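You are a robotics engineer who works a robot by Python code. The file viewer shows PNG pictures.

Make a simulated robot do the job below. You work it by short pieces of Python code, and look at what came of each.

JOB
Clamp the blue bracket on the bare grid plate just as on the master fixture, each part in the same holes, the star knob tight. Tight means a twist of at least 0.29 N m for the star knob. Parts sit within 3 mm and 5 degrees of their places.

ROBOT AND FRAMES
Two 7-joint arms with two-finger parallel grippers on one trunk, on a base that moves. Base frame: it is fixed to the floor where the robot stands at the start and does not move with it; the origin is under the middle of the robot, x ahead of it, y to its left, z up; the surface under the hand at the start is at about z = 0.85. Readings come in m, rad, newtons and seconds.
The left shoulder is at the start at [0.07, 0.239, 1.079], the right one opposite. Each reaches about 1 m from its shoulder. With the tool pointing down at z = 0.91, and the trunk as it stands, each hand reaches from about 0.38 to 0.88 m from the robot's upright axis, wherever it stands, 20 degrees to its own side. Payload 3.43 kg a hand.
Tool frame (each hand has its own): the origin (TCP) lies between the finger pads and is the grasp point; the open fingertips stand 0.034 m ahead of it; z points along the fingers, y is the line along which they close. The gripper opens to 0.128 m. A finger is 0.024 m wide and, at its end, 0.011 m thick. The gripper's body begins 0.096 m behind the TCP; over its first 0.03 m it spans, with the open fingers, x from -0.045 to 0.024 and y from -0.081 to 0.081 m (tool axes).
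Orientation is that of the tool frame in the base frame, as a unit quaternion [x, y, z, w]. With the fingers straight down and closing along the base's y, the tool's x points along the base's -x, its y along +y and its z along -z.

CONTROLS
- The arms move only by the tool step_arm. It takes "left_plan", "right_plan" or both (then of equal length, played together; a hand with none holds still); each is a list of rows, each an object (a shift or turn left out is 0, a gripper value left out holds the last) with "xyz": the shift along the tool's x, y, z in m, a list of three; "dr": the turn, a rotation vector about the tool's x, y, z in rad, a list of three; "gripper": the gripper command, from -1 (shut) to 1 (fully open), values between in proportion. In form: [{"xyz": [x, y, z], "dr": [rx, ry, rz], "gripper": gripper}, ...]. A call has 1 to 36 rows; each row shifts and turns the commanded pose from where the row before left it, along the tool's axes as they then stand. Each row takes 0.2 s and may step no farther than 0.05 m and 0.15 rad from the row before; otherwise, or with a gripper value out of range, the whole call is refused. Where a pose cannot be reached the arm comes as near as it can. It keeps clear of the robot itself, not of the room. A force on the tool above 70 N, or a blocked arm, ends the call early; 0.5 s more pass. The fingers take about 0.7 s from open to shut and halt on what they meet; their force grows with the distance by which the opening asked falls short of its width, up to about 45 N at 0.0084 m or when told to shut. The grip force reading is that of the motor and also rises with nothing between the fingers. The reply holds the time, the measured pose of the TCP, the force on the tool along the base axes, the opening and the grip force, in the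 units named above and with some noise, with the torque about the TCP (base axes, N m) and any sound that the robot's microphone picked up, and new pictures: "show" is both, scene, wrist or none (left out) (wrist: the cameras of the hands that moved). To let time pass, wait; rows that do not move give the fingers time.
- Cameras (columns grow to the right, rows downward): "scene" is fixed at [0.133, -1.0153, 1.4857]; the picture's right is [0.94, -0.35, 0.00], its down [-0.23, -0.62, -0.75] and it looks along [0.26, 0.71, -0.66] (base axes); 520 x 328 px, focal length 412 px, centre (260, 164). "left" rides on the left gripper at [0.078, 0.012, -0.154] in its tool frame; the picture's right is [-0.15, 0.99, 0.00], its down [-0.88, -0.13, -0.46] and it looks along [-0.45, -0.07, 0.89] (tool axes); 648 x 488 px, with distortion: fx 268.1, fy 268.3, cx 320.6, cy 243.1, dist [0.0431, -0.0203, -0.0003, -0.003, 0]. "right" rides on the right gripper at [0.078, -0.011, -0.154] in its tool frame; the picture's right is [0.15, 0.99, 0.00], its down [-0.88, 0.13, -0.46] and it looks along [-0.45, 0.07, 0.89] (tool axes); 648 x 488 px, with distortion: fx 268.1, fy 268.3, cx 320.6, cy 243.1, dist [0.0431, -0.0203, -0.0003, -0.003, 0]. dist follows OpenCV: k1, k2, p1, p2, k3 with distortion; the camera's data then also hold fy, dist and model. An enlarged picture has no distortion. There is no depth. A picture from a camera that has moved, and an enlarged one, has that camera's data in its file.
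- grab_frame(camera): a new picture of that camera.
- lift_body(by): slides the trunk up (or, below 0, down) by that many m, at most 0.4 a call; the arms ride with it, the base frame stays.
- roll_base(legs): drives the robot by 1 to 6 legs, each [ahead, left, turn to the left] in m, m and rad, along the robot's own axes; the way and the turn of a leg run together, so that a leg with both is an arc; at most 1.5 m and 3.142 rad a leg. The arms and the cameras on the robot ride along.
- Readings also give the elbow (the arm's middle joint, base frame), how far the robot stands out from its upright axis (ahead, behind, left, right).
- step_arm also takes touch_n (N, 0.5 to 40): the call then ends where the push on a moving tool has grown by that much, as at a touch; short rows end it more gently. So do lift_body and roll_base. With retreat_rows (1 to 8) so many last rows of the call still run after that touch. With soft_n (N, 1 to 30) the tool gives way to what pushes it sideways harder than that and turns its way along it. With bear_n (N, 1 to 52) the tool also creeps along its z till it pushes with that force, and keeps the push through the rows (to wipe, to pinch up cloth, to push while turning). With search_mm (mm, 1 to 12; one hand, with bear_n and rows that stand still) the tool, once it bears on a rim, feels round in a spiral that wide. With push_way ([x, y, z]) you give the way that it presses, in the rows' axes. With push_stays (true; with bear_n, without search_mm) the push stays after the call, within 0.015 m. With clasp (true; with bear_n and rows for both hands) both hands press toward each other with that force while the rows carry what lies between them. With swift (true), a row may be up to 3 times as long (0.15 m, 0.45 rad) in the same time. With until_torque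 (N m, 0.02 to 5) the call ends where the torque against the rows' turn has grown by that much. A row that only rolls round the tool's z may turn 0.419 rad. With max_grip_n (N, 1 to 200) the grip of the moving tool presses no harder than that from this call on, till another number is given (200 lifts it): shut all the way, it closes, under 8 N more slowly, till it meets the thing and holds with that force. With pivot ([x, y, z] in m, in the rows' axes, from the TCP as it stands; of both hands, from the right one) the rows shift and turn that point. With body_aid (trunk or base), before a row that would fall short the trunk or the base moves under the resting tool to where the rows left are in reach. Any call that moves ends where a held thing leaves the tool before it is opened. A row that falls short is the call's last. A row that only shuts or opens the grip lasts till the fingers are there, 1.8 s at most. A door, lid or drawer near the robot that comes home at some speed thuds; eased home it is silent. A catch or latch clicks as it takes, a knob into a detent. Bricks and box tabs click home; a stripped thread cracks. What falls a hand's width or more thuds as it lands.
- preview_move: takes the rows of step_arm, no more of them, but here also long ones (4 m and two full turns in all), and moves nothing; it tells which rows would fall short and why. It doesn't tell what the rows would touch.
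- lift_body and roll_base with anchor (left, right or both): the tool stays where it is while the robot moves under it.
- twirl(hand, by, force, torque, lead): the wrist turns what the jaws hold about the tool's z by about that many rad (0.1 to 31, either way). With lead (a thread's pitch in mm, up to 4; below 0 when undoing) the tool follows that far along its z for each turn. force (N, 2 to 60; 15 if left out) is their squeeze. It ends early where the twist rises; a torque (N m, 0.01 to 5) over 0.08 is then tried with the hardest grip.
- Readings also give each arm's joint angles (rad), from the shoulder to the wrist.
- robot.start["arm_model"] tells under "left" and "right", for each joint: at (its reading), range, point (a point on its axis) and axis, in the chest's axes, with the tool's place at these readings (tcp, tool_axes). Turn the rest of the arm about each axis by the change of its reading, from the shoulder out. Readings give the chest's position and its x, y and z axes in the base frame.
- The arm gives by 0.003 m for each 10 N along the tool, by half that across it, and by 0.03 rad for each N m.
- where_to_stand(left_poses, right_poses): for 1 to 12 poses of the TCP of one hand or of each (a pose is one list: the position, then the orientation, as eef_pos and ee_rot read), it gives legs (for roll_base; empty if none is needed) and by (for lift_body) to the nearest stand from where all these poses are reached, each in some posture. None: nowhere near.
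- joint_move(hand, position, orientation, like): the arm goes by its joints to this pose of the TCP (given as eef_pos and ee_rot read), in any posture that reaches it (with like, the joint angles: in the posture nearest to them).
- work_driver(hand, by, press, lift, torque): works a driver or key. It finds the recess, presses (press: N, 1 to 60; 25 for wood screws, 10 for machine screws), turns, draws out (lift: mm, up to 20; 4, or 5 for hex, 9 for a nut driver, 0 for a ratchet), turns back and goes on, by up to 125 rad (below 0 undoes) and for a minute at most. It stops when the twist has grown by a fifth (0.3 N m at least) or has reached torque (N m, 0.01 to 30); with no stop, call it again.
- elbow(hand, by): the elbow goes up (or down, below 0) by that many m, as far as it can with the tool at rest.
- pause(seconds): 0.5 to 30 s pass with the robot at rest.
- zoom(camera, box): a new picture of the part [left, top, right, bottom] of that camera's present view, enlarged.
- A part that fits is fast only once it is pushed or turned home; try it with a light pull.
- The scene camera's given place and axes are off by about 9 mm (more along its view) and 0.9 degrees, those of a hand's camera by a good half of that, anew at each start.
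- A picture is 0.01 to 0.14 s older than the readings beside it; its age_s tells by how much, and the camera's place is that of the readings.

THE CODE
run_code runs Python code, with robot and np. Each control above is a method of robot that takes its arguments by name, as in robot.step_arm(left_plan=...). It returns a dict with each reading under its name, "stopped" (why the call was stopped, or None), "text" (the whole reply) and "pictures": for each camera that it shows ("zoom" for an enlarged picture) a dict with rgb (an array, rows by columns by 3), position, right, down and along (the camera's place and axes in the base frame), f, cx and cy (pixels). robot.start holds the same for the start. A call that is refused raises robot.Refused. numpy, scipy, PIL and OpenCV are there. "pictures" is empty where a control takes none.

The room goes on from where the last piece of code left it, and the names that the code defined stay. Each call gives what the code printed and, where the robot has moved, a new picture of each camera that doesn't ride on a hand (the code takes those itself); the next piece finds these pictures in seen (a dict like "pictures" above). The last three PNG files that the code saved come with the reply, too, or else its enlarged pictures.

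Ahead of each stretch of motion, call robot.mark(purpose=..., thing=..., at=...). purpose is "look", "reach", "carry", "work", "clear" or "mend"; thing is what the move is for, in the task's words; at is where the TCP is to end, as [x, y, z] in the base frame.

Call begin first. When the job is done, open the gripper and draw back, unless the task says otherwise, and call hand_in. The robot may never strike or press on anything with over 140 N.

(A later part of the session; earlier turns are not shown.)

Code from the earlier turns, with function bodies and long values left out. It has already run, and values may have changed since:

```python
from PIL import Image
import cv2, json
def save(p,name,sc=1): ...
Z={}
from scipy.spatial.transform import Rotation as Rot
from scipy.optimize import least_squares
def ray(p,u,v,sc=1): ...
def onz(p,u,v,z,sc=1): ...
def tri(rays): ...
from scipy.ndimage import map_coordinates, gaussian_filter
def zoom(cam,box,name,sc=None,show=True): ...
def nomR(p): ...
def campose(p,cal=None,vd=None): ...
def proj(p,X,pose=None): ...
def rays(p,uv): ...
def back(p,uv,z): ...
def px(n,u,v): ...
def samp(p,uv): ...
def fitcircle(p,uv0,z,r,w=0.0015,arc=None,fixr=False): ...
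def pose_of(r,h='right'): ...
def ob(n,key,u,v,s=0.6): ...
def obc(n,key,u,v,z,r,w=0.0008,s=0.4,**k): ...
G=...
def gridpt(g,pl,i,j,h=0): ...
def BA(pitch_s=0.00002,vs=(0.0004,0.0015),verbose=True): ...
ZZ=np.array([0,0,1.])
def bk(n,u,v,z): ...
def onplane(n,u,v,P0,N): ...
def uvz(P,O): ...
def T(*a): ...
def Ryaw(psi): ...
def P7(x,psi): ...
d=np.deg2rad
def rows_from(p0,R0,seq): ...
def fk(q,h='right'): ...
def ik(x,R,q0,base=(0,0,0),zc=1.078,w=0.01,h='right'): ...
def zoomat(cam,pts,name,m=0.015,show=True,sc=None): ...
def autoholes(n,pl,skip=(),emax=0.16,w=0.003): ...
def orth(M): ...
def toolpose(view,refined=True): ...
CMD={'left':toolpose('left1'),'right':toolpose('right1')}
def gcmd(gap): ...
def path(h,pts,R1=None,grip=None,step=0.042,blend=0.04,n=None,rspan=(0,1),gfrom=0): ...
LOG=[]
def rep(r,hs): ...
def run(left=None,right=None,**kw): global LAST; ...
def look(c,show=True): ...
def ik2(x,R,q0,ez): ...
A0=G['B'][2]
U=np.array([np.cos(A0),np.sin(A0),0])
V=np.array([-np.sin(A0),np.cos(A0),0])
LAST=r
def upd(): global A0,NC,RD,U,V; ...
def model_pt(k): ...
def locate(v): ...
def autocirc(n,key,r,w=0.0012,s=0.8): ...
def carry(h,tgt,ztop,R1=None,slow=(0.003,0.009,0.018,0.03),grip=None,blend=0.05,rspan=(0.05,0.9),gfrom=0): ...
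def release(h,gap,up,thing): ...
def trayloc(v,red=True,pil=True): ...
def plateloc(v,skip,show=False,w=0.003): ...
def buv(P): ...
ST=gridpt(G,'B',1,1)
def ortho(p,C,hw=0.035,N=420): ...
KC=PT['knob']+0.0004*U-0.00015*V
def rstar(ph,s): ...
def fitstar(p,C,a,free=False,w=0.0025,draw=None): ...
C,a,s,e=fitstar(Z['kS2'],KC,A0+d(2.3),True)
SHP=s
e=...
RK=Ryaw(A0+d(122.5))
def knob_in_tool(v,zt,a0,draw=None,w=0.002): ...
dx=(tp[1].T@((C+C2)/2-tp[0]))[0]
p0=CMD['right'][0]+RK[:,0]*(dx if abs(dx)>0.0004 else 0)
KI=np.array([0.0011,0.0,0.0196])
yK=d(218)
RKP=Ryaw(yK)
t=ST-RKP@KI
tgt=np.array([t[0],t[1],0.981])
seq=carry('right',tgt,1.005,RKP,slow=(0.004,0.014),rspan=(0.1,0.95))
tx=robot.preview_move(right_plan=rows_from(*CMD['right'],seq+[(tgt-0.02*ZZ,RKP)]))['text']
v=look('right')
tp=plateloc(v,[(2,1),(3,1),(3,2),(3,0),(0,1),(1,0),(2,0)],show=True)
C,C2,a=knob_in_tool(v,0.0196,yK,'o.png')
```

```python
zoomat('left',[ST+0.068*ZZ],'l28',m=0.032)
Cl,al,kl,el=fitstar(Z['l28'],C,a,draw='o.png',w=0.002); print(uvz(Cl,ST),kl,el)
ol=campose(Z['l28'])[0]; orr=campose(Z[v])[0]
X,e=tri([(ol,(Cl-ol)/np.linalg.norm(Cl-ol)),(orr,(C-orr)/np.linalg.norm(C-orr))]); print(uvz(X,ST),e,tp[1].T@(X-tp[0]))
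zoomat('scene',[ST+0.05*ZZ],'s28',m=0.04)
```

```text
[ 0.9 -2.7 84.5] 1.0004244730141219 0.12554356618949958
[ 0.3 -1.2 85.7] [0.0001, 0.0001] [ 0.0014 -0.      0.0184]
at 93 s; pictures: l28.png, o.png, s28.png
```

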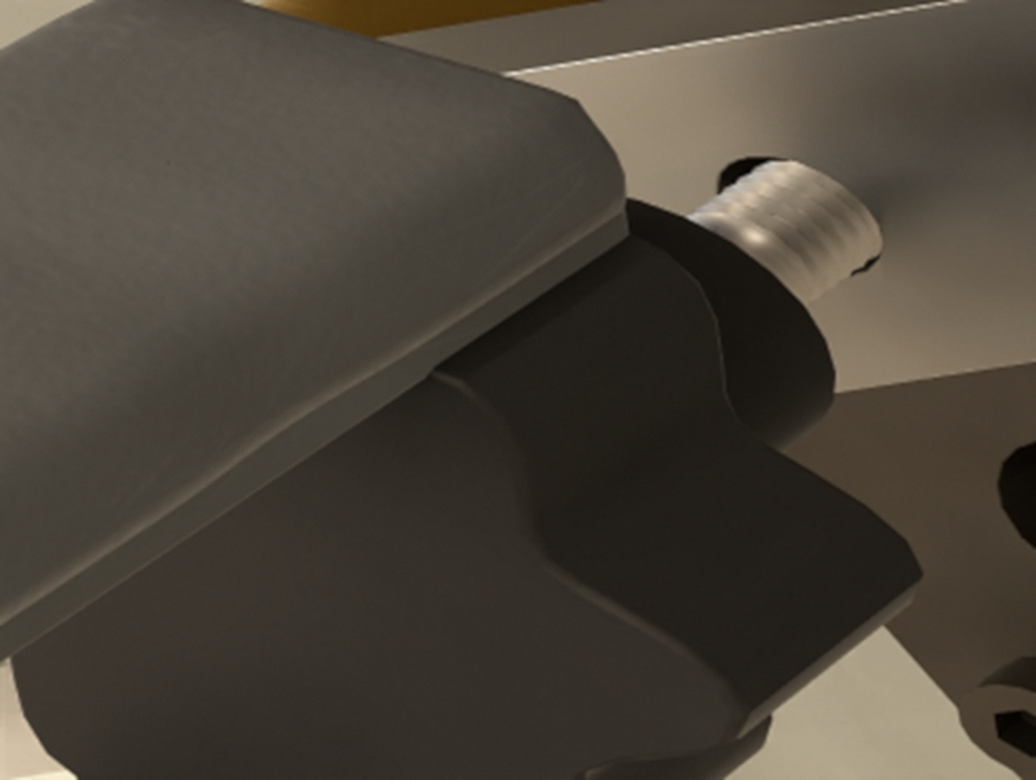

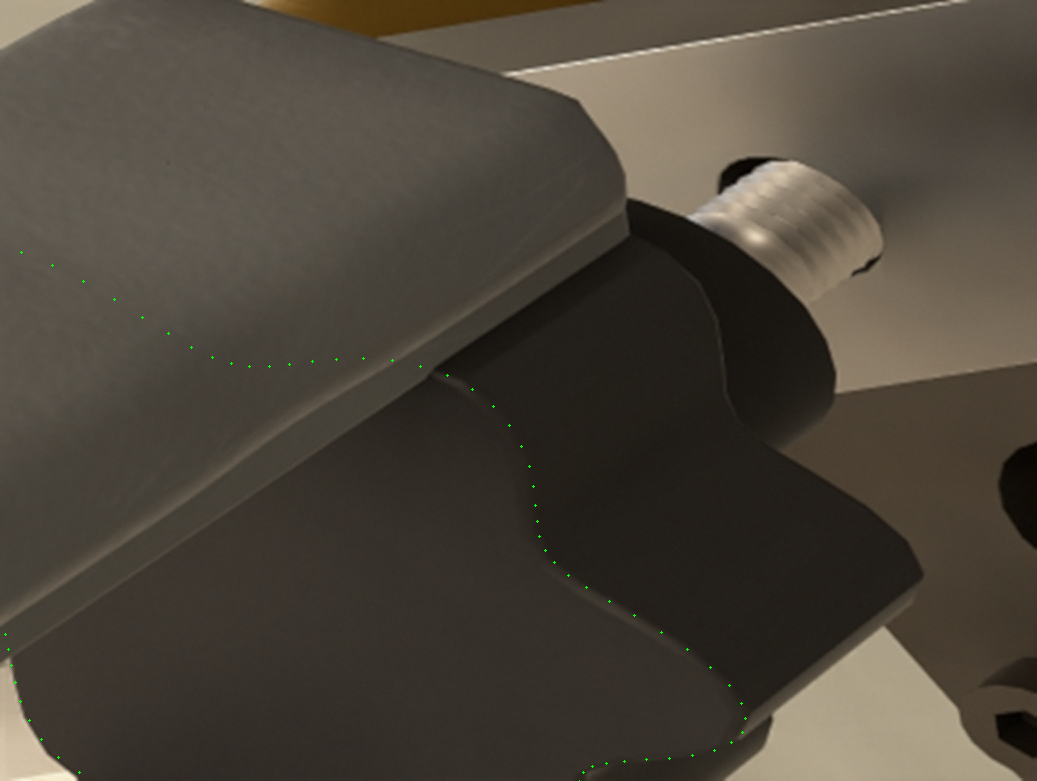

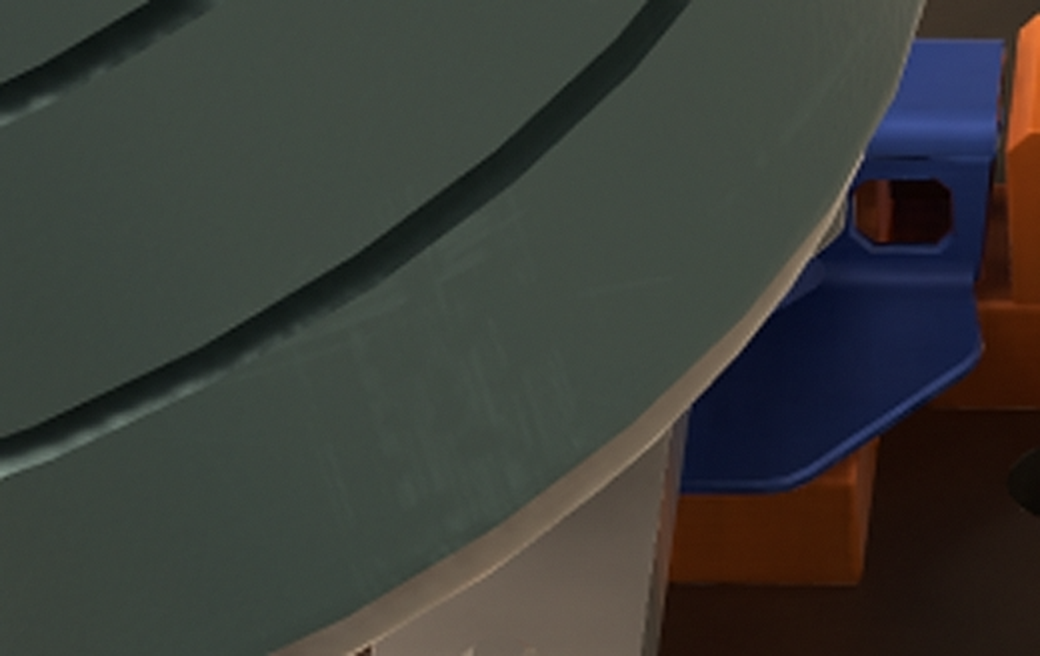

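```python
KI=np.array([0.0013,0,0.0187])
CMD['right']=tp; t=tp[0]-0.0002*U+0.0013*V
seq=[(np.array([t[0],t[1],z]),RKP,None) for z in (0.9755,0.974,0.9725,0.971,0.9695,0.968,0.9665,0.965)]
run(right=seq,touch_n=4); v=look('right',show=False)
SK=[(2,1),(3,1),(3,0),(0,1),(1,0),(2,0)]
tp=plateloc(v,SK)
def knob3d(v,a0,zt=0.0187):
    tp=toolpose(v); C,C2,a=knob_in_tool(v,zt,a0)
    zoomat('left',[ST+0.065*ZZ],'lK',m=0.034,show=False); Cl,al,kl,el=fitstar(Z['lK'],C,a,draw='o.png',w=0.002)
    ol=campose(Z['lK'])[0]; orr=campose(Z[v])[0]
    X,e=tri([(ol,(Cl-ol)/np.linalg.norm(Cl-ol)),(orr,(C-orr)/np.linalg.norm(C-orr))]); print('knob',uvz(C,ST),'tri',uvz(X,ST),e,round(kl,3),round(el,3),tp[1].T@(X-tp[0])); return X,a
X,a=knob3d(v,yK)
```

```text
right pos [ 0.2997 -0.2247  0.9716] d_cmd(uvz mm) [0.6 0.  6.6] drot [-0.0026  0.0076  0.0012] F [-1.3, -1.7, -0.1] T [-0.03, 0.0, -0.01] gap 0.0403 44.9 q [1.868, 0.503, -1.518, 2.194, 1.897, -1.581, -2.454] elb [0.1946, -0.543, 1.1942]
t 94.7 stopped: stopped in row 6 (right hand): the force on the tool changed by as much as was asked; the commanded pose now lies on the row's line, as far along as the tool got ["right joints allow a turn about the tool's z of: [6.109, -0.524]", "stopped in row 6 (right hand): the force on the tool changed by as much as was asked; the commanded pose now lies on the row's line, as far along as the tool got"]
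right28 cam in tool [ 0.0765 -0.0111 -0.1527] camtool-cmd [ 0.1 -1.5  5. ] [-0.0034  0.0074  0.0011]
right28B [((0, 2), (-0.3, -1.1)), ((1, 2), (-0.2, -1.4)), ((3, 2), (-0.2, -1.7)), ((4, 0), (0.1, -2.0))]
locate right28 4 cost 2.0 [-0.0004 -0.0007 -0.0014  0.0012 -0.0005  0.0002] tool [ 0.2994 -0.2247  0.9708] tool-cmd [ 0.3 -0.   5.8] rot uvz [-0.0045  0.0056  0.0007]
right28B [((0, 2), (-0.1, 0.1)), ((1, 2), (-0.0, -0.1)), ((3, 2), (0.1, 0.0)), ((4, 0), (-0.0, -0.0))]
locate right28 4 cost 2.0 [-0.0004 -0.0007 -0.0014  0.0012 -0.0005  0.0002] tool [ 0.2994 -0.2247  0.9708] tool-cmd [ 0.3 -0.   5.8] rot uvz [-0.0045  0.0056  0.0007]
knob in tool [ 0.0012 -0.0001  0.0187] by scale [ 0.0004 -0.      0.0206] angle rel -0.42 k 0.9902 e 0.092
knob [ 0.  -0.1 79.8] tri [ 0.1  0.1 80.1] [0.0, 0.0] 1.006 0.13 [ 0.0013 -0.0001  0.0183]
at 95 s; pictures: scene, o.png
```

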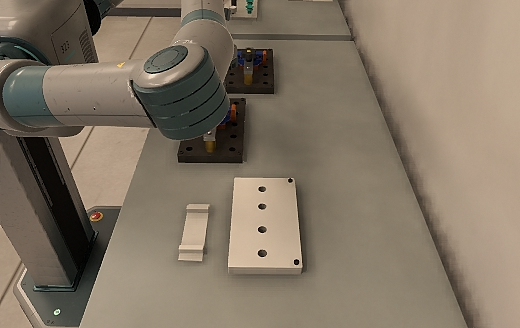

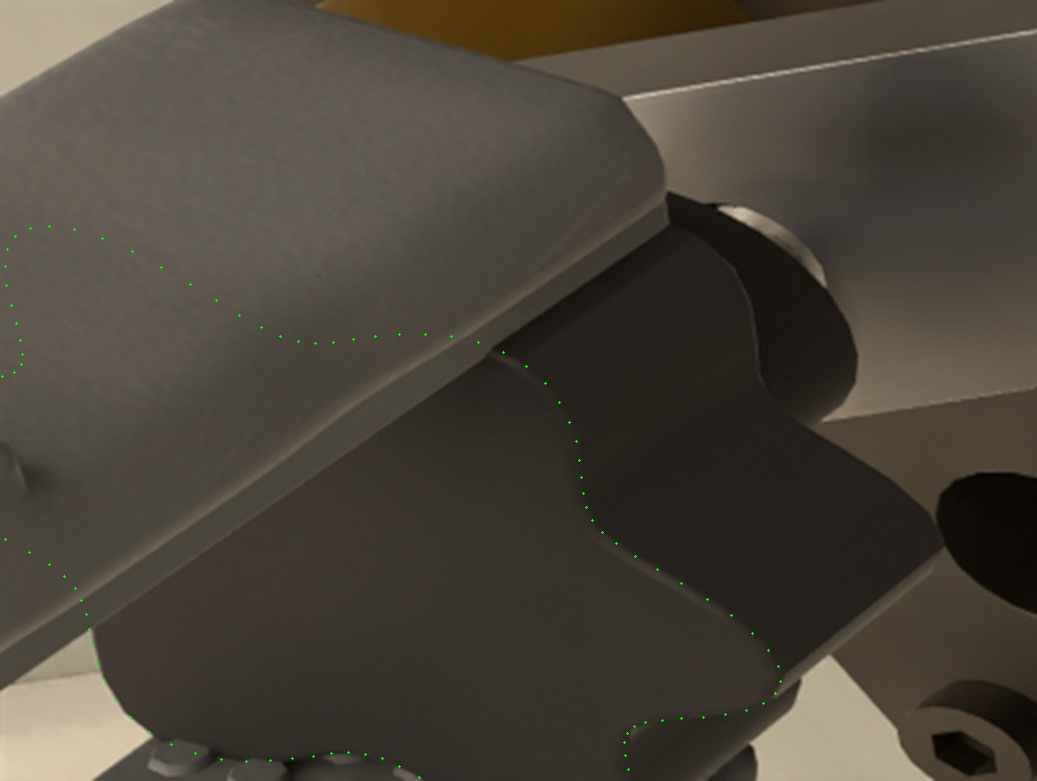

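```python
robot.mark(purpose='work',thing='star knob',at=[ST[0],ST[1],0.9645])
def turn(ang,n,**kw):
    global LAST
    w=np.minimum(1,np.minimum(np.arange(1,n+1),np.arange(n,0,-1))/2.); w=w/w.sum()*ang
    r=robot.step_arm(right_plan=[{'dr':[0,0,float(x)]} for x in w],**kw); LAST=r; LOG.append(r); CMD['right']=pose_of(r); rep(r,['right']); return r
try: r=turn(5.236,17,bear_n=5,until_torque=0.25,pivot=[0.0012,0,0])
except robot.Refused as e:
    print('refused',e)
else:
    v=look('right'); tp=plateloc(v,[(2,1),(3,1),(3,0),(0,1)]); X,a=knob3d(v,yK)
```

```text
right pos [ 0.2999 -0.2249  0.9684] d_cmd(uvz mm) [0. 0. 0.] drot [0. 0. 0.] F [-0.9, -3.1, 4.0] T [0.01, 0.05, 0.02] gap 0.0403 45.1 q [2.33, 0.407, -2.073, 2.196, 2.094, -1.094, 2.559] elb [0.1409, -0.4851, 1.348]
t 99.2 stopped: None ["right joints allow a turn about the tool's z of: [0.873, -5.76]"]
right29 cam in tool [ 0.0771 -0.0127 -0.1555] camtool-cmd [-1.1 -1.9  1.3] [-0.0023  0.0029 -0.0014]
right29B [((0, 0), (-1.8, -2.1)), ((0, 2), (-1.9, -2.1)), ((1, 0), (-1.8, -2.1)), ((4, 1), (-1.9, -2.2)), ((4, 2), (-1.9, -2.4))]
locate right29 5 cost 2.5 [ 0.0019 -0.0004 -0.0004  0.0004  0.003   0.0011] tool [ 0.3003 -0.2251  0.9699] tool-cmd [ 0.5 -0.   1.5] rot uvz [-0.0009 -0.0003 -0.001 ]
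right29B [((0, 0), (0.0, 0.1)), ((0, 2), (-0.0, -0.0)), ((1, 0), (0.0, -0.1)), ((2, 0), (0.0, -0.1)), ((2, 2), (0.5, -0.4)), ((4, 1), (-0.0, 0.0)), ((4, 2), (0.0, -0.0))]
locate right29 7 cost 7.5 [ 0.0023 -0.0004 -0.0004  0.0004  0.0017  0.0005] tool [ 0.3004 -0.225   0.9698] tool-cmd [0.5 0.1 1.4] rot uvz [-0.0017  0.0008 -0.0011]
knob in tool [ 0.0013 -0.      0.0187] by scale [0.0011 0.     0.0193] angle rel -0.52 k 0.9973 e 0.065
knob [-0.   0.1 78.8] tri [-0.1  0.4 79.5] [0.0, 0.0] 1.002 0.075 [0.0016 0.     0.018 ]
at 99 s; pictures: scene, right.png, o.png
```

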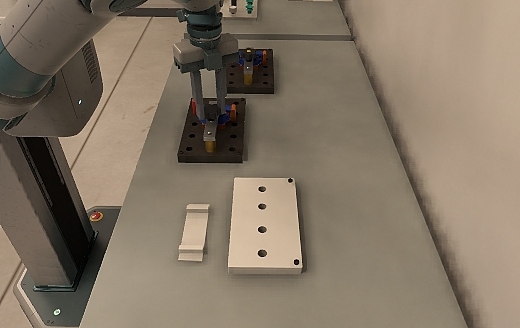

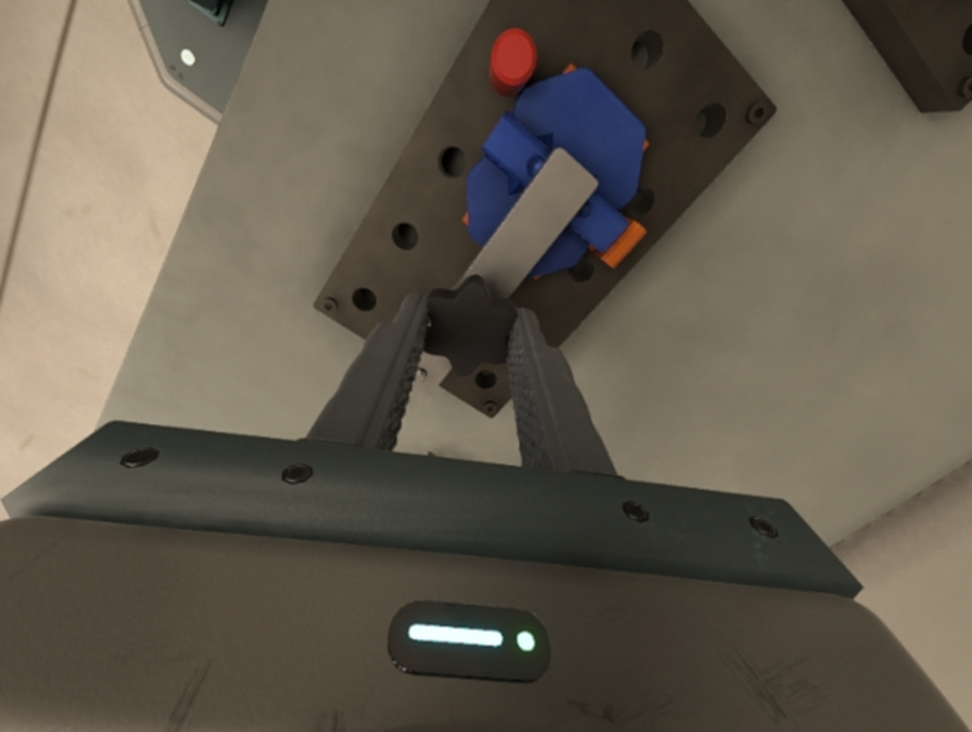

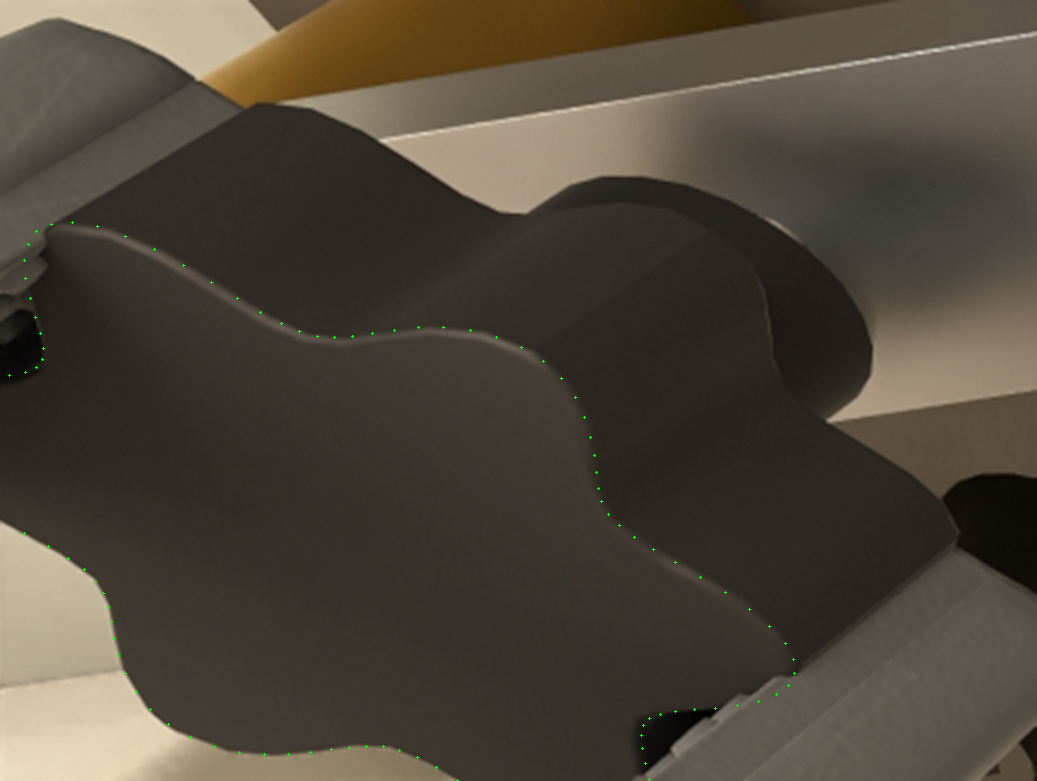

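```python
def rewind(ang=5.236,shift=(0,0,0),n=15):
    global LAST
    w=np.minimum(1,np.minimum(np.arange(1,n+1),np.arange(n,0,-1))/2.); a0=0.1; w=w/w.sum()*(ang-a0)
    rows=[{'gripper':gcmd(0.06)},{'xyz':[float(s) for s in shift],'dr':[0,0,-a0]}]+[{'dr':[0,0,-float(x)]} for x in w]
    r=robot.step_arm(right_plan=rows); LAST=r; LOG.append(r); CMD['right']=pose_of(r); rep(r,['right']); return r
rewind(shift=(0.001,0,0))
v=look('right',show=False); tp=plateloc(v,SK); X,a=knob3d(v,yK,tp[0][2]-ST[2]-0.079)
```

```text
right pos [ 0.3005 -0.2243  0.968 ] d_cmd(uvz mm) [0. 0. 0.] drot [0. 0. 0.] F [0.6, 0.3, 1.0] T [0.0, -0.01, -0.02] gap 0.0605 0.1 q [1.754, 0.489, -1.391, 2.201, 1.854, -1.693, -2.414] elb [0.2055, -0.5443, 1.1585]
t 104.3 stopped: None ["right joints allow a turn about the tool's z of: [6.109, -0.524]"]
right30 cam in tool [ 0.0788 -0.0124 -0.1542] camtool-cmd [-0.6  1.3 -0. ] [0.001  0.0014 0.0005]
right30B [((0, 2), (0.0, 0.6)), ((1, 2), (0.0, 0.5)), ((3, 2), (0.2, 0.6)), ((4, 0), (-0.1, 0.6))]
locate right30 4 cost 0.8 [ 0.0001  0.0001  0.0002 -0.0013  0.0002  0.0002] tool [ 0.3002 -0.2233  0.9679] tool-cmd [-0.7  0.8 -0.1] rot uvz [-0.0008  0.002   0.0004]
right30B [((0, 0), (-0.1, -0.1)), ((0, 2), (-0.1, 0.1)), ((1, 2), (-0.0, -0.0)), ((2, 2), (0.1, 0.1)), ((3, 2), (0.1, 0.0)), ((4, 0), (-0.0, -0.0))]
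locate right30 6 cost 1.4 [ 0.0001  0.0003  0.0004 -0.0004  0.0002  0.0003] tool [ 0.3001 -0.2234  0.9678] tool-cmd [-0.7  0.7 -0.2] rot uvz [-0.      0.0016  0.0003]
knob in tool [-0.      0.0002  0.0165] by scale [-0.0009  0.0002  0.0186] angle rel -0.21 k 0.9889 e 0.09
knob [-0.1  0.2 79. ] tri [-0.   0.3 79.5] [0.0, 0.0] 0.998 0.073 [0.0002 0.0001 0.016 ]
at 104 s; pictures: scene, o.png
```

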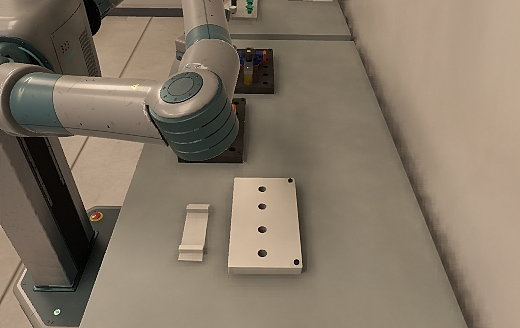

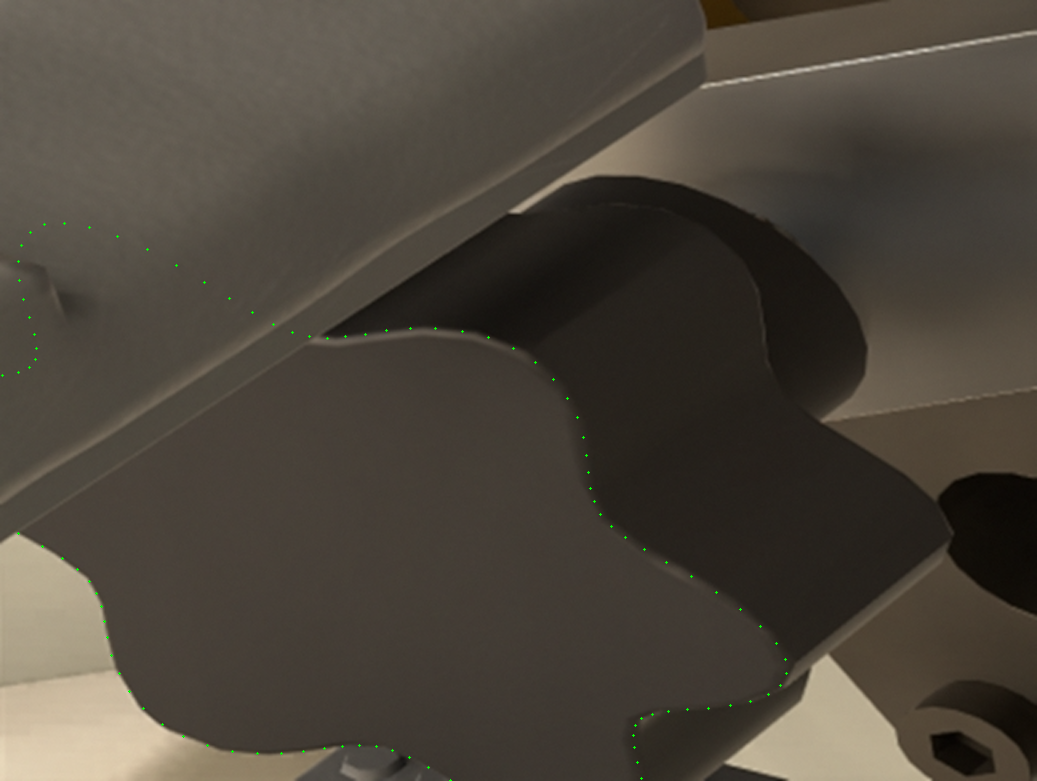

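```python
MS=gridpt(G,'M',1,1)
for n in('mL','r6M','l1M'):
    best=min((fitstar(Z[n],MS+0.0735*ZZ,A0+d(x),w=0.002) for x in (20,30,40)),key=lambda o:o[3]); print(n,uvz(best[0],MS),np.rad2deg(best[1]-A0),best[2:])
def stroke(ang=5.236,n=15,close=True,tq=0.15):
    global LAST
    w=np.minimum(1,np.minimum(np.arange(1,n+1),np.arange(n,0,-1))/2.); w=w/w.sum()*ang
    if close: robot.step_arm(right_plan=[{'gripper':-1}])
    try: r=robot.step_arm(right_plan=[{'xyz':[0,0,float(x*0.00125/2/np.pi)],'dr':[0,0,float(x)]} for x in w],until_torque=tq)
    except robot.Refused as e:
        print('refused',e); r=robot.step_arm(right_plan=[{'dr':[0,0,float(x)]} for x in w],until_torque=tq,bear_n=1)
    LAST=r; LOG.append(r); CMD['right']=pose_of(r); rep(r,['right']); return r
for i in range(3):
    r=stroke()
    if r['stopped']: break
    rewind()
    v=look('right',show=False); tp=plateloc(v,SK); X,a=knob3d(v,yK,0.0163)
    if np.linalg.norm((X-tp[0])[:2])>0.0015: break
```

```text
mL [ 0.1  0.2 73.5] 30.31696510024453 (np.float64(1.0035305423834955), np.float64(0.10521416673667412))
r6M [ 0.6  0.8 73.5] 30.02262329230924 (np.float64(1.0118392630118056), np.float64(0.09662069344703376))
l1M [ 0.2  0.4 73.5] 29.921225024606176 (np.float64(1.006078500152504), np.float64(0.09069656774282747))
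right pos [ 0.2997 -0.2228  0.9672] d_cmd(uvz mm) [0. 0. 0.] drot [0. 0. 0.] F [-0.2, -2.1, 3.0] T [-0.01, -0.05, 0.0] gap 0.0403 45.6 q [2.318, 0.407, -2.065, 2.201, 2.082, -1.096, 2.576] elb [0.1451, -0.4906, 1.3452]
t 108.8 stopped: None ["right joints allow a turn about the tool's z of: [0.873, -5.76]"]
right pos [ 0.3005 -0.2242  0.9664] d_cmd(uvz mm) [0. 0. 0.] drot [0. 0. 0.] F [-1.0, 0.6, -0.1] T [-0.01, -0.01, 0.03] gap 0.0605 0.0 q [1.751, 0.489, -1.393, 2.199, 1.854, -1.691, -2.414] elb [0.2055, -0.5429, 1.1563]
t 113.1 stopped: None ["right joints allow a turn about the tool's z of: [6.109, -0.524]"]
right31 cam in tool [ 0.0776 -0.0126 -0.1538] camtool-cmd [-0.8  0.1 -0.5] [-0.002  -0.0021  0.0006]
right31B [((0, 2), (-0.4, -0.1)), ((1, 2), (-0.4, -0.4)), ((3, 2), (-0.4, -0.3)), ((4, 0), (-0.5, -0.5))]
locate right31 4 cost 1.0 [ 0.0002 -0.0003 -0.0004  0.0002 -0.0003  0.0009] tool [ 0.3002 -0.2236  0.966 ] tool-cmd [-0.4  0.5 -0.4] rot uvz [-0.0011 -0.0028 -0.0003]
right31B [((0, 2), (-0.0, 0.1)), ((1, 2), (-0.0, -0.1)), ((2, 2), (0.1, 0.0)), ((3, 2), (0.1, 0.1)), ((4, 0), (-0.0, -0.0))]
locate right31 5 cost 1.4 [ 0.0002 -0.0003 -0.0003  0.0001 -0.0003  0.001 ] tool [ 0.3002 -0.2236  0.966 ] tool-cmd [-0.5  0.5 -0.4] rot uvz [-0.0012 -0.0029 -0.0004]
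knob in tool [-0.0005  0.      0.0163] by scale [-0.0013  0.0001  0.0182] angle rel -0.34 k 0.9901 e 0.073
knob [-0.3 -0.3 77.4] tri [-0.   0.2 78.5] [0.0001, 0.0001] 0.998 0.089 [0.0001 0.     0.0152]
right pos [ 0.3001 -0.2238  0.9644] d_cmd(uvz mm) [0. 0. 0.] drot [0. 0. 0.] F [0.0, 1.7, 1.7] T [0.03, -0.03, 0.06] gap 0.0405 45.3 q [2.3, 0.415, -2.047, 2.201, 2.07, -1.112, 2.585] elb [0.1448, -0.4907, 1.3384]
t 117.6 stopped: None ["right joints allow a turn about the tool's z of: [0.873, -5.76]"]
right pos [ 0.3002 -0.2233  0.9641] d_cmd(uvz mm) [0. 0. 0.] drot [0. 0. 0.] F [-0.2, 0.0, -0.8] T [-0.01, 0.01, 0.02] gap 0.0603 0.0 q [1.751, 0.487, -1.396, 2.201, 1.848, -1.689, -2.409] elb [0.2076, -0.543, 1.1562]
t 121.9 stopped: None ["right joints allow a turn about the tool's z of: [6.109, -0.524]"]
right32 cam in tool [ 0.0778 -0.0127 -0.155 ] camtool-cmd [-1.2  0.7  0.6] [ 0.0002 -0.0008 -0.0006]
right32B [((0, 2), (-0.9, 0.1)), ((1, 2), (-0.8, -0.0)), ((3, 2), (-0.8, 0.0)), ((4, 0), (-0.8, -0.1))]
locate right32 4 cost 0.7 [ 0.0006 -0.0002 -0.0003  0.0003  0.0004  0.0004] tool [ 0.3    -0.2225  0.9649] tool-cmd [-0.4  0.7  0.8] rot uvz [ 0.0006 -0.0013 -0.0008]
right32B [((0, 2), (-0.0, 0.0)), ((1, 2), (-0.0, -0.1)), ((2, 2), (0.1, 0.0)), ((3, 2), (0.0, 0.1)), ((4, 0), (-0.0, -0.0))]
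locate right32 5 cost 1.1 [ 0.0006 -0.0001 -0.0002  0.0003  0.0004  0.0005] tool [ 0.3    -0.2225  0.9649] tool-cmd [-0.5  0.7  0.8] rot uvz [ 0.0006 -0.0013 -0.0009]
knob in tool [-0.001   0.0009  0.0163] by scale [-0.0017  0.001   0.018 ] angle rel 0.05 k 0.9915 e 0.085
knob [-0.4 -0.3 76.2] tri [-0.1  0.3 77.5] [0.0001, 0.0001] 1.001 0.079 [-0.0004  0.0009  0.0151]
right pos [ 0.3006 -0.2241  0.9633] d_cmd(uvz mm) [0. 0. 0.] drot [0. 0. 0.] F [-1.7, -1.6, -0.4] T [-0.09, -0.31, 0.06] gap 0.0404 45.1 q [2.295, 0.415, -2.046, 2.204, 2.061, -1.112, 2.592] elb [0.1481, -0.495, 1.3392]
t 126.4 stopped: None ["right joints allow a turn about the tool's z of: [0.873, -5.76]"]
right pos [ 0.2996 -0.2236  0.9629] d_cmd(uvz mm) [0. 0. 0.] drot [0. 0. 0.] F [0.3, -0.7, -0.8] T [0.06, 0.0, 0.01] gap 0.06 0.0 q [1.745, 0.487, -1.395, 2.203, 1.843, -1.689, -2.409] elb [0.2084, -0.5438, 1.1541]
t 130.7 stopped: None ["right joints allow a turn about the tool's z of: [6.109, -0.524]"]
right33 cam in tool [ 0.0772 -0.0127 -0.1548] camtool-cmd [-1.5 -0.   0.5] [0.0004 0.0007 0.0012]
right33B [((0, 2), (-2.1, -0.9)), ((1, 2), (-2.0, -1.2)), ((3, 2), (-1.7, -1.3)), ((4, 0), (-1.6, -1.4))]
locate right33 4 cost 2.6 [ 0.0007 -0.001  -0.0012  0.0017  0.0021 -0.0002] tool [ 0.3001 -0.2226  0.9638] tool-cmd [0.1 1.1 0.9] rot uvz [ 0.001  -0.0015  0.0023]
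right33B [((0, 2), (-0.1, 0.1)), ((1, 2), (-0.0, -0.1)), ((3, 2), (0.1, 0.0)), ((4, 0), (-0.0, -0.0))]
locate right33 4 cost 2.6 [ 0.0007 -0.001  -0.0012  0.0018  0.0021 -0.0002] tool [ 0.3001 -0.2226  0.9638] tool-cmd [0.1 1.1 0.9] rot uvz [ 0.0011 -0.0015  0.0023]
knob in tool [-0.0011  0.0008  0.0163] by scale [-0.0019  0.0008  0.018 ] angle rel 0.15 k 0.9912 e 0.091
knob [-0.4 -0.3 75.2] tri [-0.1  0.3 76.5] [0.0001, 0.0001] 1.0 0.1 [-0.0005  0.0007  0.015 ]
at 131 s; pictures: scene, o.png
```

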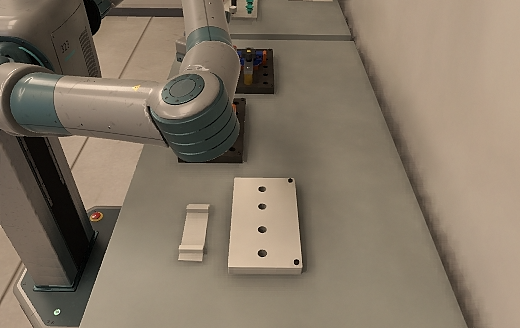

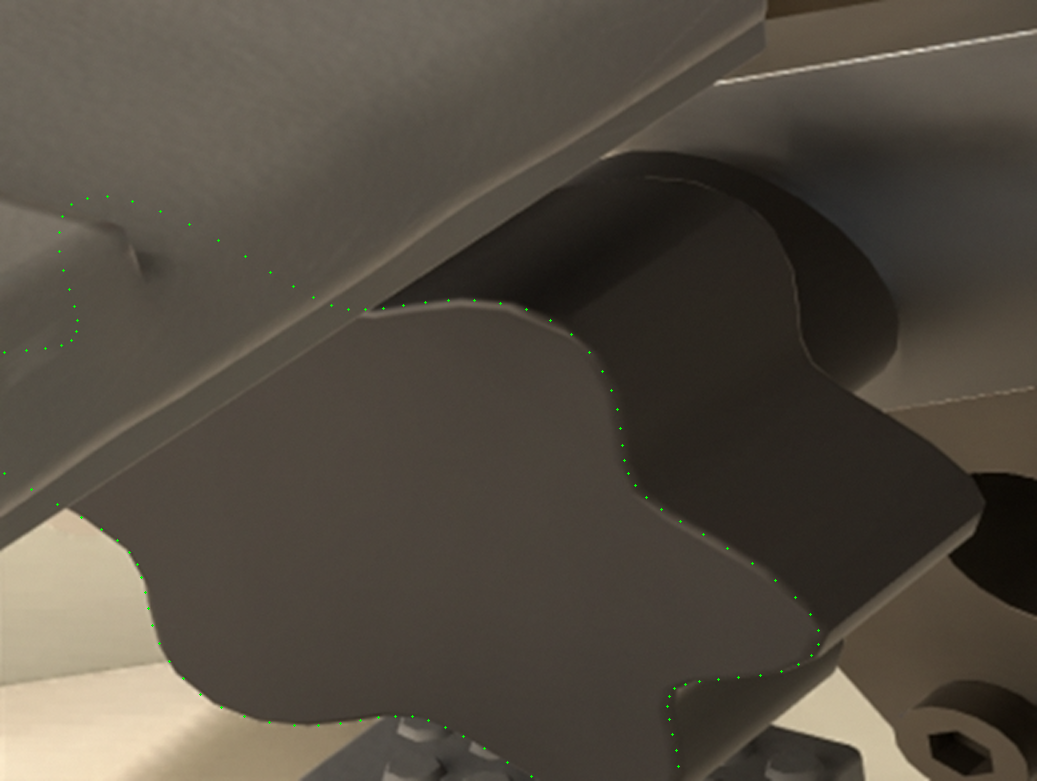

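```python
for i,n in enumerate((15,22)):
    offw=(X-tp[0])*[1,1,0]
    r=stroke(n=n)
    if r['stopped']: break
    rewind(shift=pose_of(r)[1].T@offw*0.7)
    v=look('right',show=False); tp=plateloc(v,SK); X,a=knob3d(v,yK,0.015)
    if np.linalg.norm((X-tp[0])[:2])>0.0015: break
```

```text
right pos [ 0.3005 -0.2235  0.9632] d_cmd(uvz mm) [0. 0. 0.] drot [0. 0. 0.] F [-0.3, 0.8, 2.1] T [-0.14, -0.33, 0.03] gap 0.0402 45.0 q [2.283, 0.421, -2.035, 2.208, 2.047, -1.121, 2.606] elb [0.1501, -0.4968, 1.3323]
t 135.3 stopped: None ["right joints allow a turn about the tool's z of: [0.873, -5.76]"]
right pos [ 0.2997 -0.2237  0.9618] d_cmd(uvz mm) [0. 0. 0.] drot [0. 0. 0.] F [-0.3, 0.2, 0.1] T [-0.03, -0.04, 0.0] gap 0.0603 0.1 q [1.735, 0.49, -1.386, 2.206, 1.84, -1.696, -2.409] elb [0.2075, -0.5449, 1.1518]
t 139.6 stopped: None ["right joints allow a turn about the tool's z of: [6.109, -0.524]"]
right34 cam in tool [ 0.077  -0.0108 -0.156 ] camtool-cmd [ 0.1 -1.5  1.8] [-0.0019  0.0005  0.0005]
right34B [((0, 2), (-0.1, -1.6)), ((1, 2), (-0.1, -1.6)), ((3, 2), (-0.1, -1.2)), ((4, 0), (-0.4, -1.3))]
locate right34 4 cost 1.4 [-0.0002 -0.0011  0.0001  0.0013 -0.001   0.0003] tool [ 0.2998 -0.224   0.9629] tool-cmd [ 0.2 -0.3  1.1] rot uvz [-0.0004 -0.0001 -0.0002]
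right34B [((0, 2), (-0.0, 0.1)), ((1, 2), (-0.0, -0.1)), ((2, 2), (0.1, 0.1)), ((3, 2), (0.1, 0.0)), ((4, 0), (-0.0, -0.0))]
locate right34 5 cost 2.0 [-0.0002 -0.0011  0.0001  0.0014 -0.001   0.0004] tool [ 0.2997 -0.224   0.9629] tool-cmd [ 0.1 -0.3  1.1] rot uvz [-0.0003 -0.0001 -0.0003]
knob in tool [ 0.0008 -0.0001  0.015 ] by scale [-0.0004  0.0001  0.0179] angle rel 0.15 k 0.9844 e 0.084
knob [ 0.   0.3 75.6] tri [ 0.   0.2 75.2] [0.0001, 0.0001] 0.997 0.098 [ 0.0007 -0.      0.0154]
right pos [ 0.3012 -0.2236  0.9632] d_cmd(uvz mm) [0. 0. 0.] drot [0. 0. 0.] F [-2.2, -2.1, 0.3] T [-0.05, -0.31, 0.15] gap 0.0402 45.2 q [2.276, 0.422, -2.028, 2.204, 2.046, -1.129, 2.608] elb [0.1506, -0.5015, 1.3277]
t 145.5 stopped: None ["right joints allow a turn about the tool's z of: [0.873, -5.76]"]
right pos [ 0.3008 -0.2226  0.9625] d_cmd(uvz mm) [0. 0. 0.] drot [0. 0. 0.] F [-0.1, 1.3, -0.3] T [0.01, 0.01, 0.01] gap 0.0602 0.1 q [1.742, 0.489, -1.393, 2.203, 1.843, -1.691, -2.409] elb [0.2101, -0.5443, 1.1498]
t 149.7 stopped: None ["right joints allow a turn about the tool's z of: [6.109, -0.524]"]
right35 cam in tool [ 0.0756 -0.0108 -0.155 ] camtool-cmd [-0.4 -2.5  0.7] [-0.0012 -0.0011  0.0026]
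right35B [((0, 0), (-0.3, -1.8)), ((0, 2), (-0.1, -1.7)), ((1, 2), (-0.1, -1.7)), ((3, 2), (-0.0, -1.3)), ((4, 0), (-0.4, -1.4))]
locate right35 5 cost 1.8 [-0.0003 -0.0013  0.      0.001  -0.0008  0.    ] tool [ 0.3002 -0.2236  0.9626] tool-cmd [-0.2 -1.2  0.1] rot uvz [ 0.0004 -0.0012  0.0022]
right35B [((0, 2), (-0.0, 0.1)), ((1, 2), (-0.0, -0.1)), ((2, 2), (0.0, 0.0)), ((3, 2), (0.1, 0.0)), ((4, 0), (-0.0, -0.0))]
locate right35 5 cost 1.8 [-0.0003 -0.0012  0.      0.0012 -0.0008  0.0001] tool [ 0.3002 -0.2236  0.9625] tool-cmd [-0.3 -1.2  0. ] rot uvz [ 0.0006 -0.0013  0.0022]
knob in tool [ 0.0006 -0.0001  0.015 ] by scale [-0.0009  0.0001  0.0185] angle rel 0.1 k 0.981 e 0.089
knob [ 0.2  0.6 75.2] tri [ 0.   0.3 74.2] [0.0001, 0.0001] 0.993 0.086 [ 0.0002 -0.      0.016 ]
at 150 s; pictures: scene, o.png
```

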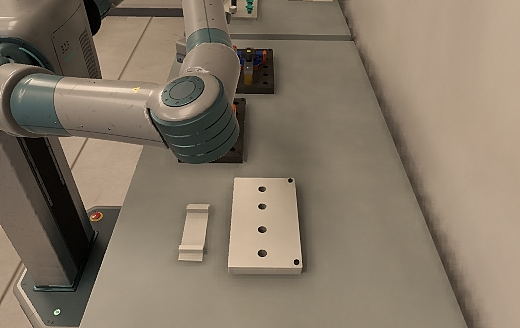

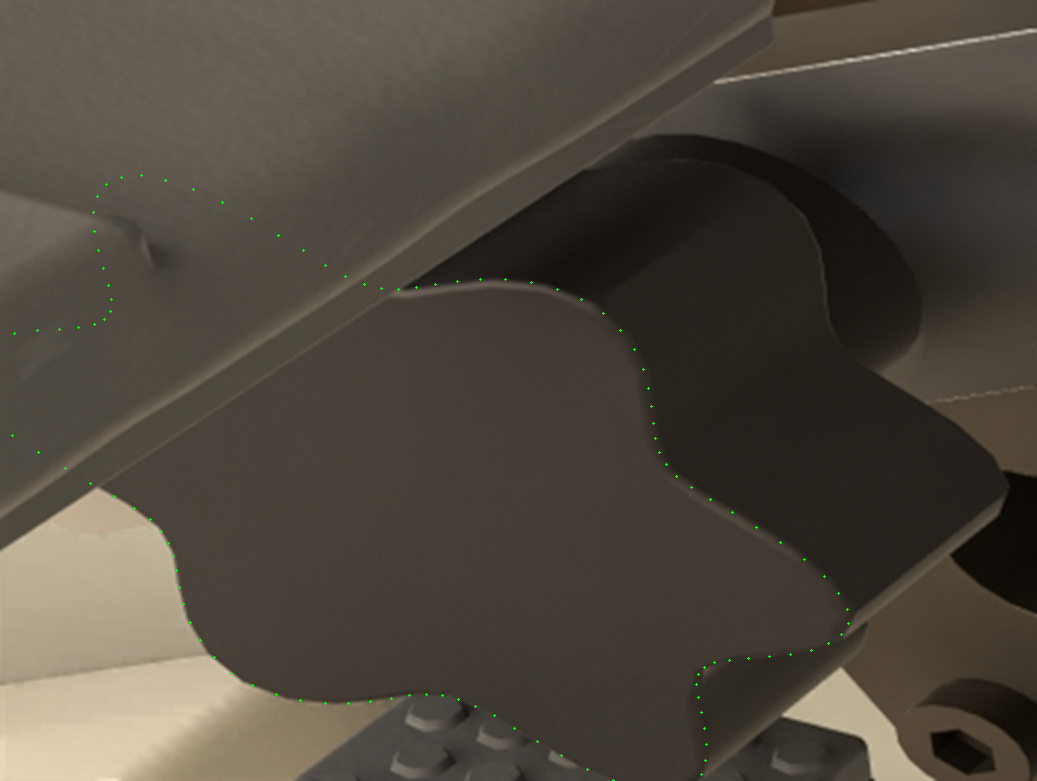

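```python
r=robot.step_arm(right_plan=[{'gripper':-1}]); rep(r,['right']); R_before=pose_of(r)[1]
r=robot.step_arm(right_plan=[{'xyz':[0,0,0.06*0.00125/2/np.pi],'dr':[0,0,0.06]}]*36,until_torque=0.42); LAST=r; CMD['right']=pose_of(r); rep(r,['right'])
print('turned',Rot.from_matrix(R_before.T@pose_of(r)[1]).as_rotvec())
v=look('right'); tp=toolpose(v); ya=np.arctan2(-tp[1][1,0],-tp[1][0,0]); knob_in_tool(v,0.016,ya,'o.png')
```

```text
right pos [ 0.301  -0.2226  0.9624] d_cmd(uvz mm) [ 0.2  0.1 -0.1] drot [-0.0006  0.0019 -0.    ] F [-0.6, 0.5, -0.3] T [0.09, -0.07, 0.01] gap 0.0403 44.7 q [1.742, 0.489, -1.393, 2.203, 1.845, -1.693, -2.41] elb [0.2074, -0.5445, 1.1522]
t 150.7 stopped: None ["right joints allow a turn about the tool's z of: [6.109, -0.524]"]
right pos [ 0.3011 -0.2227  0.9621] d_cmd(uvz mm) [0. 0. 0.] drot [0. 0. 0.] F [-1.5, -4.9, -0.1] T [0.89, 0.09, -0.36] gap 0.0403 45.4 q [1.785, 0.494, -1.45, 2.199, 1.857, -1.642, -1.836] elb [0.2043, -0.5444, 1.1687]
t 155.0 stopped: stopped in row 11 (right hand): the torque grew by the amount asked; the commanded pose is now the measured one ["right joints allow a turn about the tool's z of: [5.585, -1.222]", 'stopped in row 11 (right hand): the torque grew by the amount asked; the commanded pose is now the measured one']
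turned [ 0.0001 -0.0015  0.5899]
right36 cam in tool [ 0.0754 -0.0104 -0.1537] camtool-cmd [-2.  -2.  -0.5] [0.001  0.001  0.0025]
knob in tool [-0.0001  0.      0.016 ] by scale [-0.0012  0.0001  0.0184] angle rel 0.01 k 0.9874 e 0.104
at 155 s; pictures: scene, right.png, o.png
```

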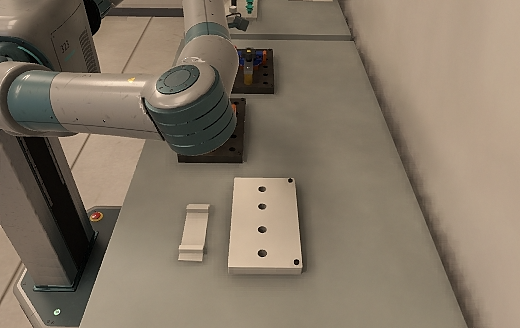

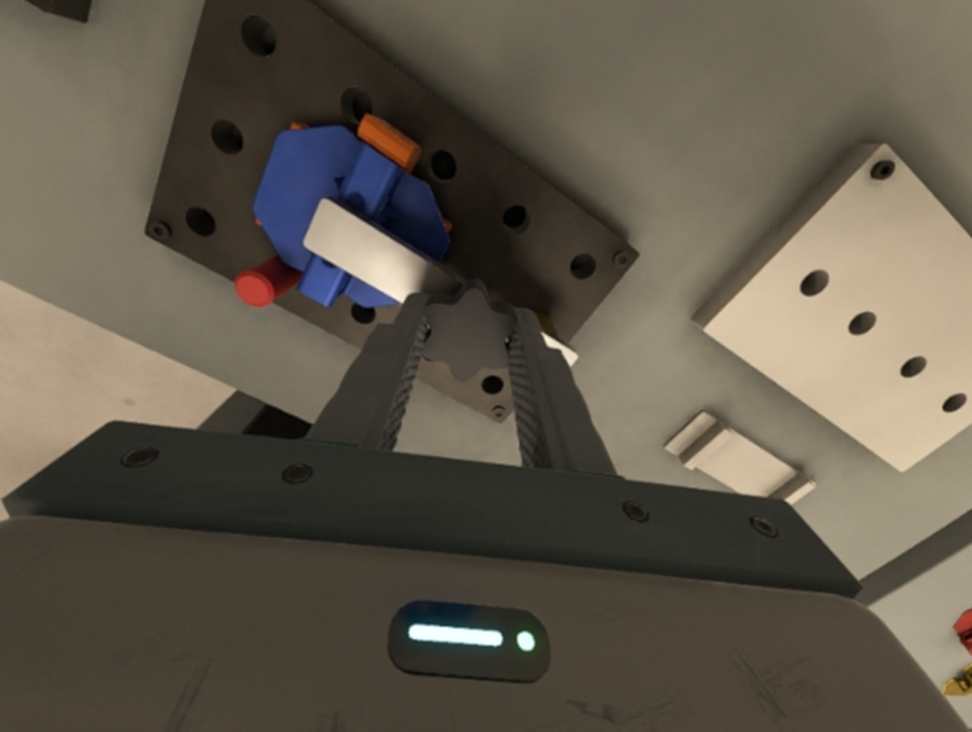

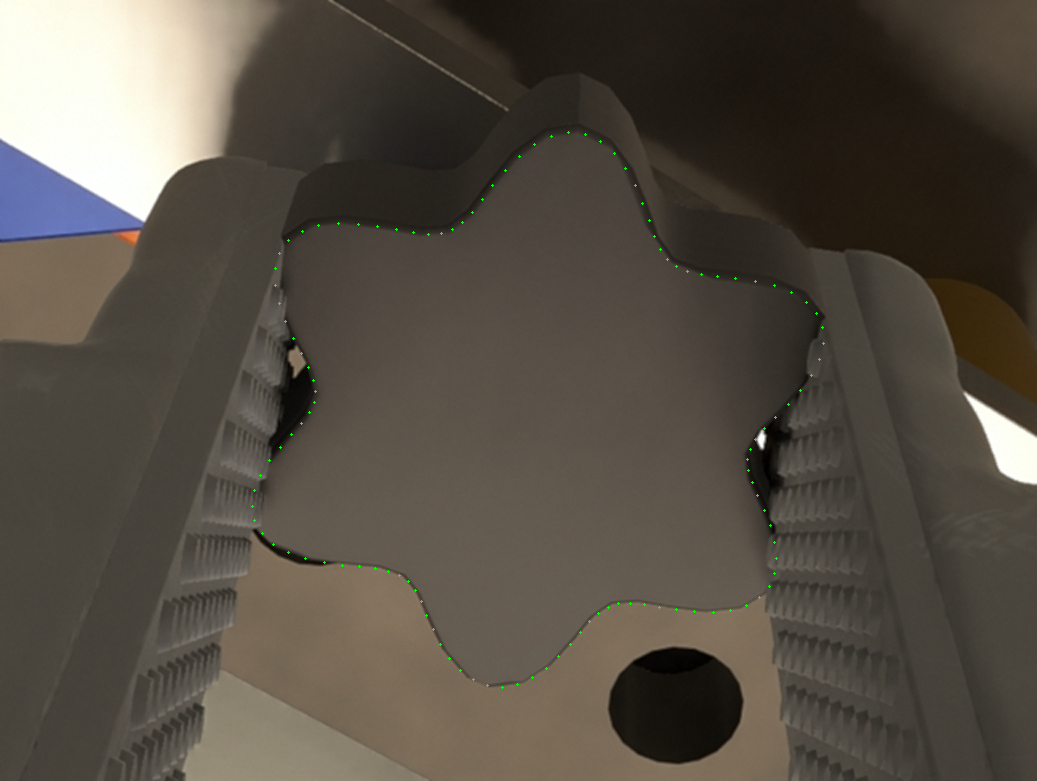

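```python
r=robot.step_arm(right_plan=[{'dr':[0,0,0.011]}]*3+[{'xyz':[0,0,0]}]*3); LAST=r; CMD['right']=pose_of(r); rep(r,['right']); print(r['text'])
print('turned',Rot.from_matrix(R_before.T@pose_of(r)[1]).as_rotvec())
```

```text
right pos [ 0.3011 -0.2228  0.962 ] d_cmd(uvz mm) [0. 0. 0.] drot [0. 0. 0.] F [0.3, 2.2, -0.4] T [-0.95, -0.01, 0.33] gap 0.0403 44.9 q [1.785, 0.496, -1.452, 2.199, 1.857, -1.641, -1.819] elb [0.2018, -0.5444, 1.1679]
t 156.5 stopped: None ["right joints allow a turn about the tool's z of: [5.585, -1.222]"]
clock: 156.5
left_eef_pos: [0.3905, 0.0828, 1.0477]
left_ee_rot: [0.172, 0.983, -0.012, 0.068]
left_ft_force: [-0.5, 0.3, -0.1]
left_mean force: [0.08, -0.01, 0.21]
left_ft_torque: [0.0, 0.0, -0.01]
left_finger_gap: 0.0395
left_finger_force: 0.0
left_joint angles: [2.07, 0.935, -1.464, 2.344, -1.143, 1.696, -1.693]
left_elbow: [0.4091, 0.422, 1.2208]
right_eef_pos: [0.3011, -0.2228, 0.962]
right_ee_rot: [1.0, 0.027, -0.003, 0.001]
right_ft_force: [0.3, 2.2, -0.4]
right_mean force: [-0.63, -1.56, -0.05]
right_ft_torque: [-0.95, -0.01, 0.33]
right_finger_gap: 0.0403
right_finger_force: 44.9
right_joint angles: [1.785, 0.496, -1.452, 2.199, 1.857, -1.641, -1.819]
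right_elbow: [0.2018, -0.5444, 1.1679]
right joints allow a turn about the tool's z of: [5.585, -1.222]
trunk travel left (down, up): [-0.561, 0.379]
robot x, y, heading: [-0.0812, -0.0014, -0.345]
stands out: [0.53, 0.299, 0.638, 0.483]
chest position: [-0.077, -0.0028, 1.0814]
chest axes: [[0.9397, -0.3419, -0.0036], [0.3419, 0.9397, -0.0005], [0.0036, -0.0008, 1.0]]
turned [ 0.0039 -0.0002  0.6059]
at 156 s; pictures: scene
```

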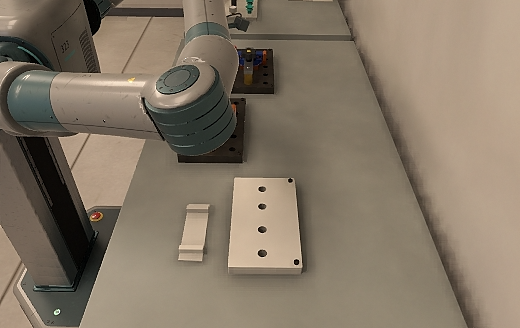

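```python
r=robot.step_arm(right_plan=[{'dr':[0,0,0.03]}]*10,until_torque=0.25); LAST=r; CMD['right']=pose_of(r); rep(r,['right'])
print('turned',Rot.from_matrix(R_before.T@pose_of(r)[1]).as_rotvec())
v=look('right',show=False); tp=toolpose(v); ya=np.arctan2(-tp[1][1,0],-tp[1][0,0]); knob_in_tool(v,0.016,ya,'o.png')
```

```text
right pos [ 0.3013 -0.2243  0.9616] d_cmd(uvz mm) [0. 0. 0.] drot [0. 0. 0.] F [-2.7, -0.3, -0.3] T [0.38, -0.77, 0.02] gap 0.0403 44.8 q [1.799, 0.492, -1.47, 2.197, 1.862, -1.63, -1.597] elb [0.1996, -0.5428, 1.1744]
t 159.5 stopped: stopped in row 9 (right hand): the torque grew by the amount asked; the commanded pose is now the measured one ["right joints allow a turn about the tool's z of: [5.411, -1.396]", 'stopped in row 9 (right hand): the torque grew by the amount asked; the commanded pose is now the measured one']
turned [ 0.0002 -0.0066  0.8322]
right37 cam in tool [ 0.0758 -0.0125 -0.1552] camtool-cmd [-2.3  0.3  1. ] [-0.0025  0.0006  0.0004]
knob in tool [-0.0002  0.0002  0.016 ] by scale [-0.001   0.0002  0.0177] angle rel 0.07 k 0.9914 e 0.121
at 160 s; pictures: scene, o.png
```

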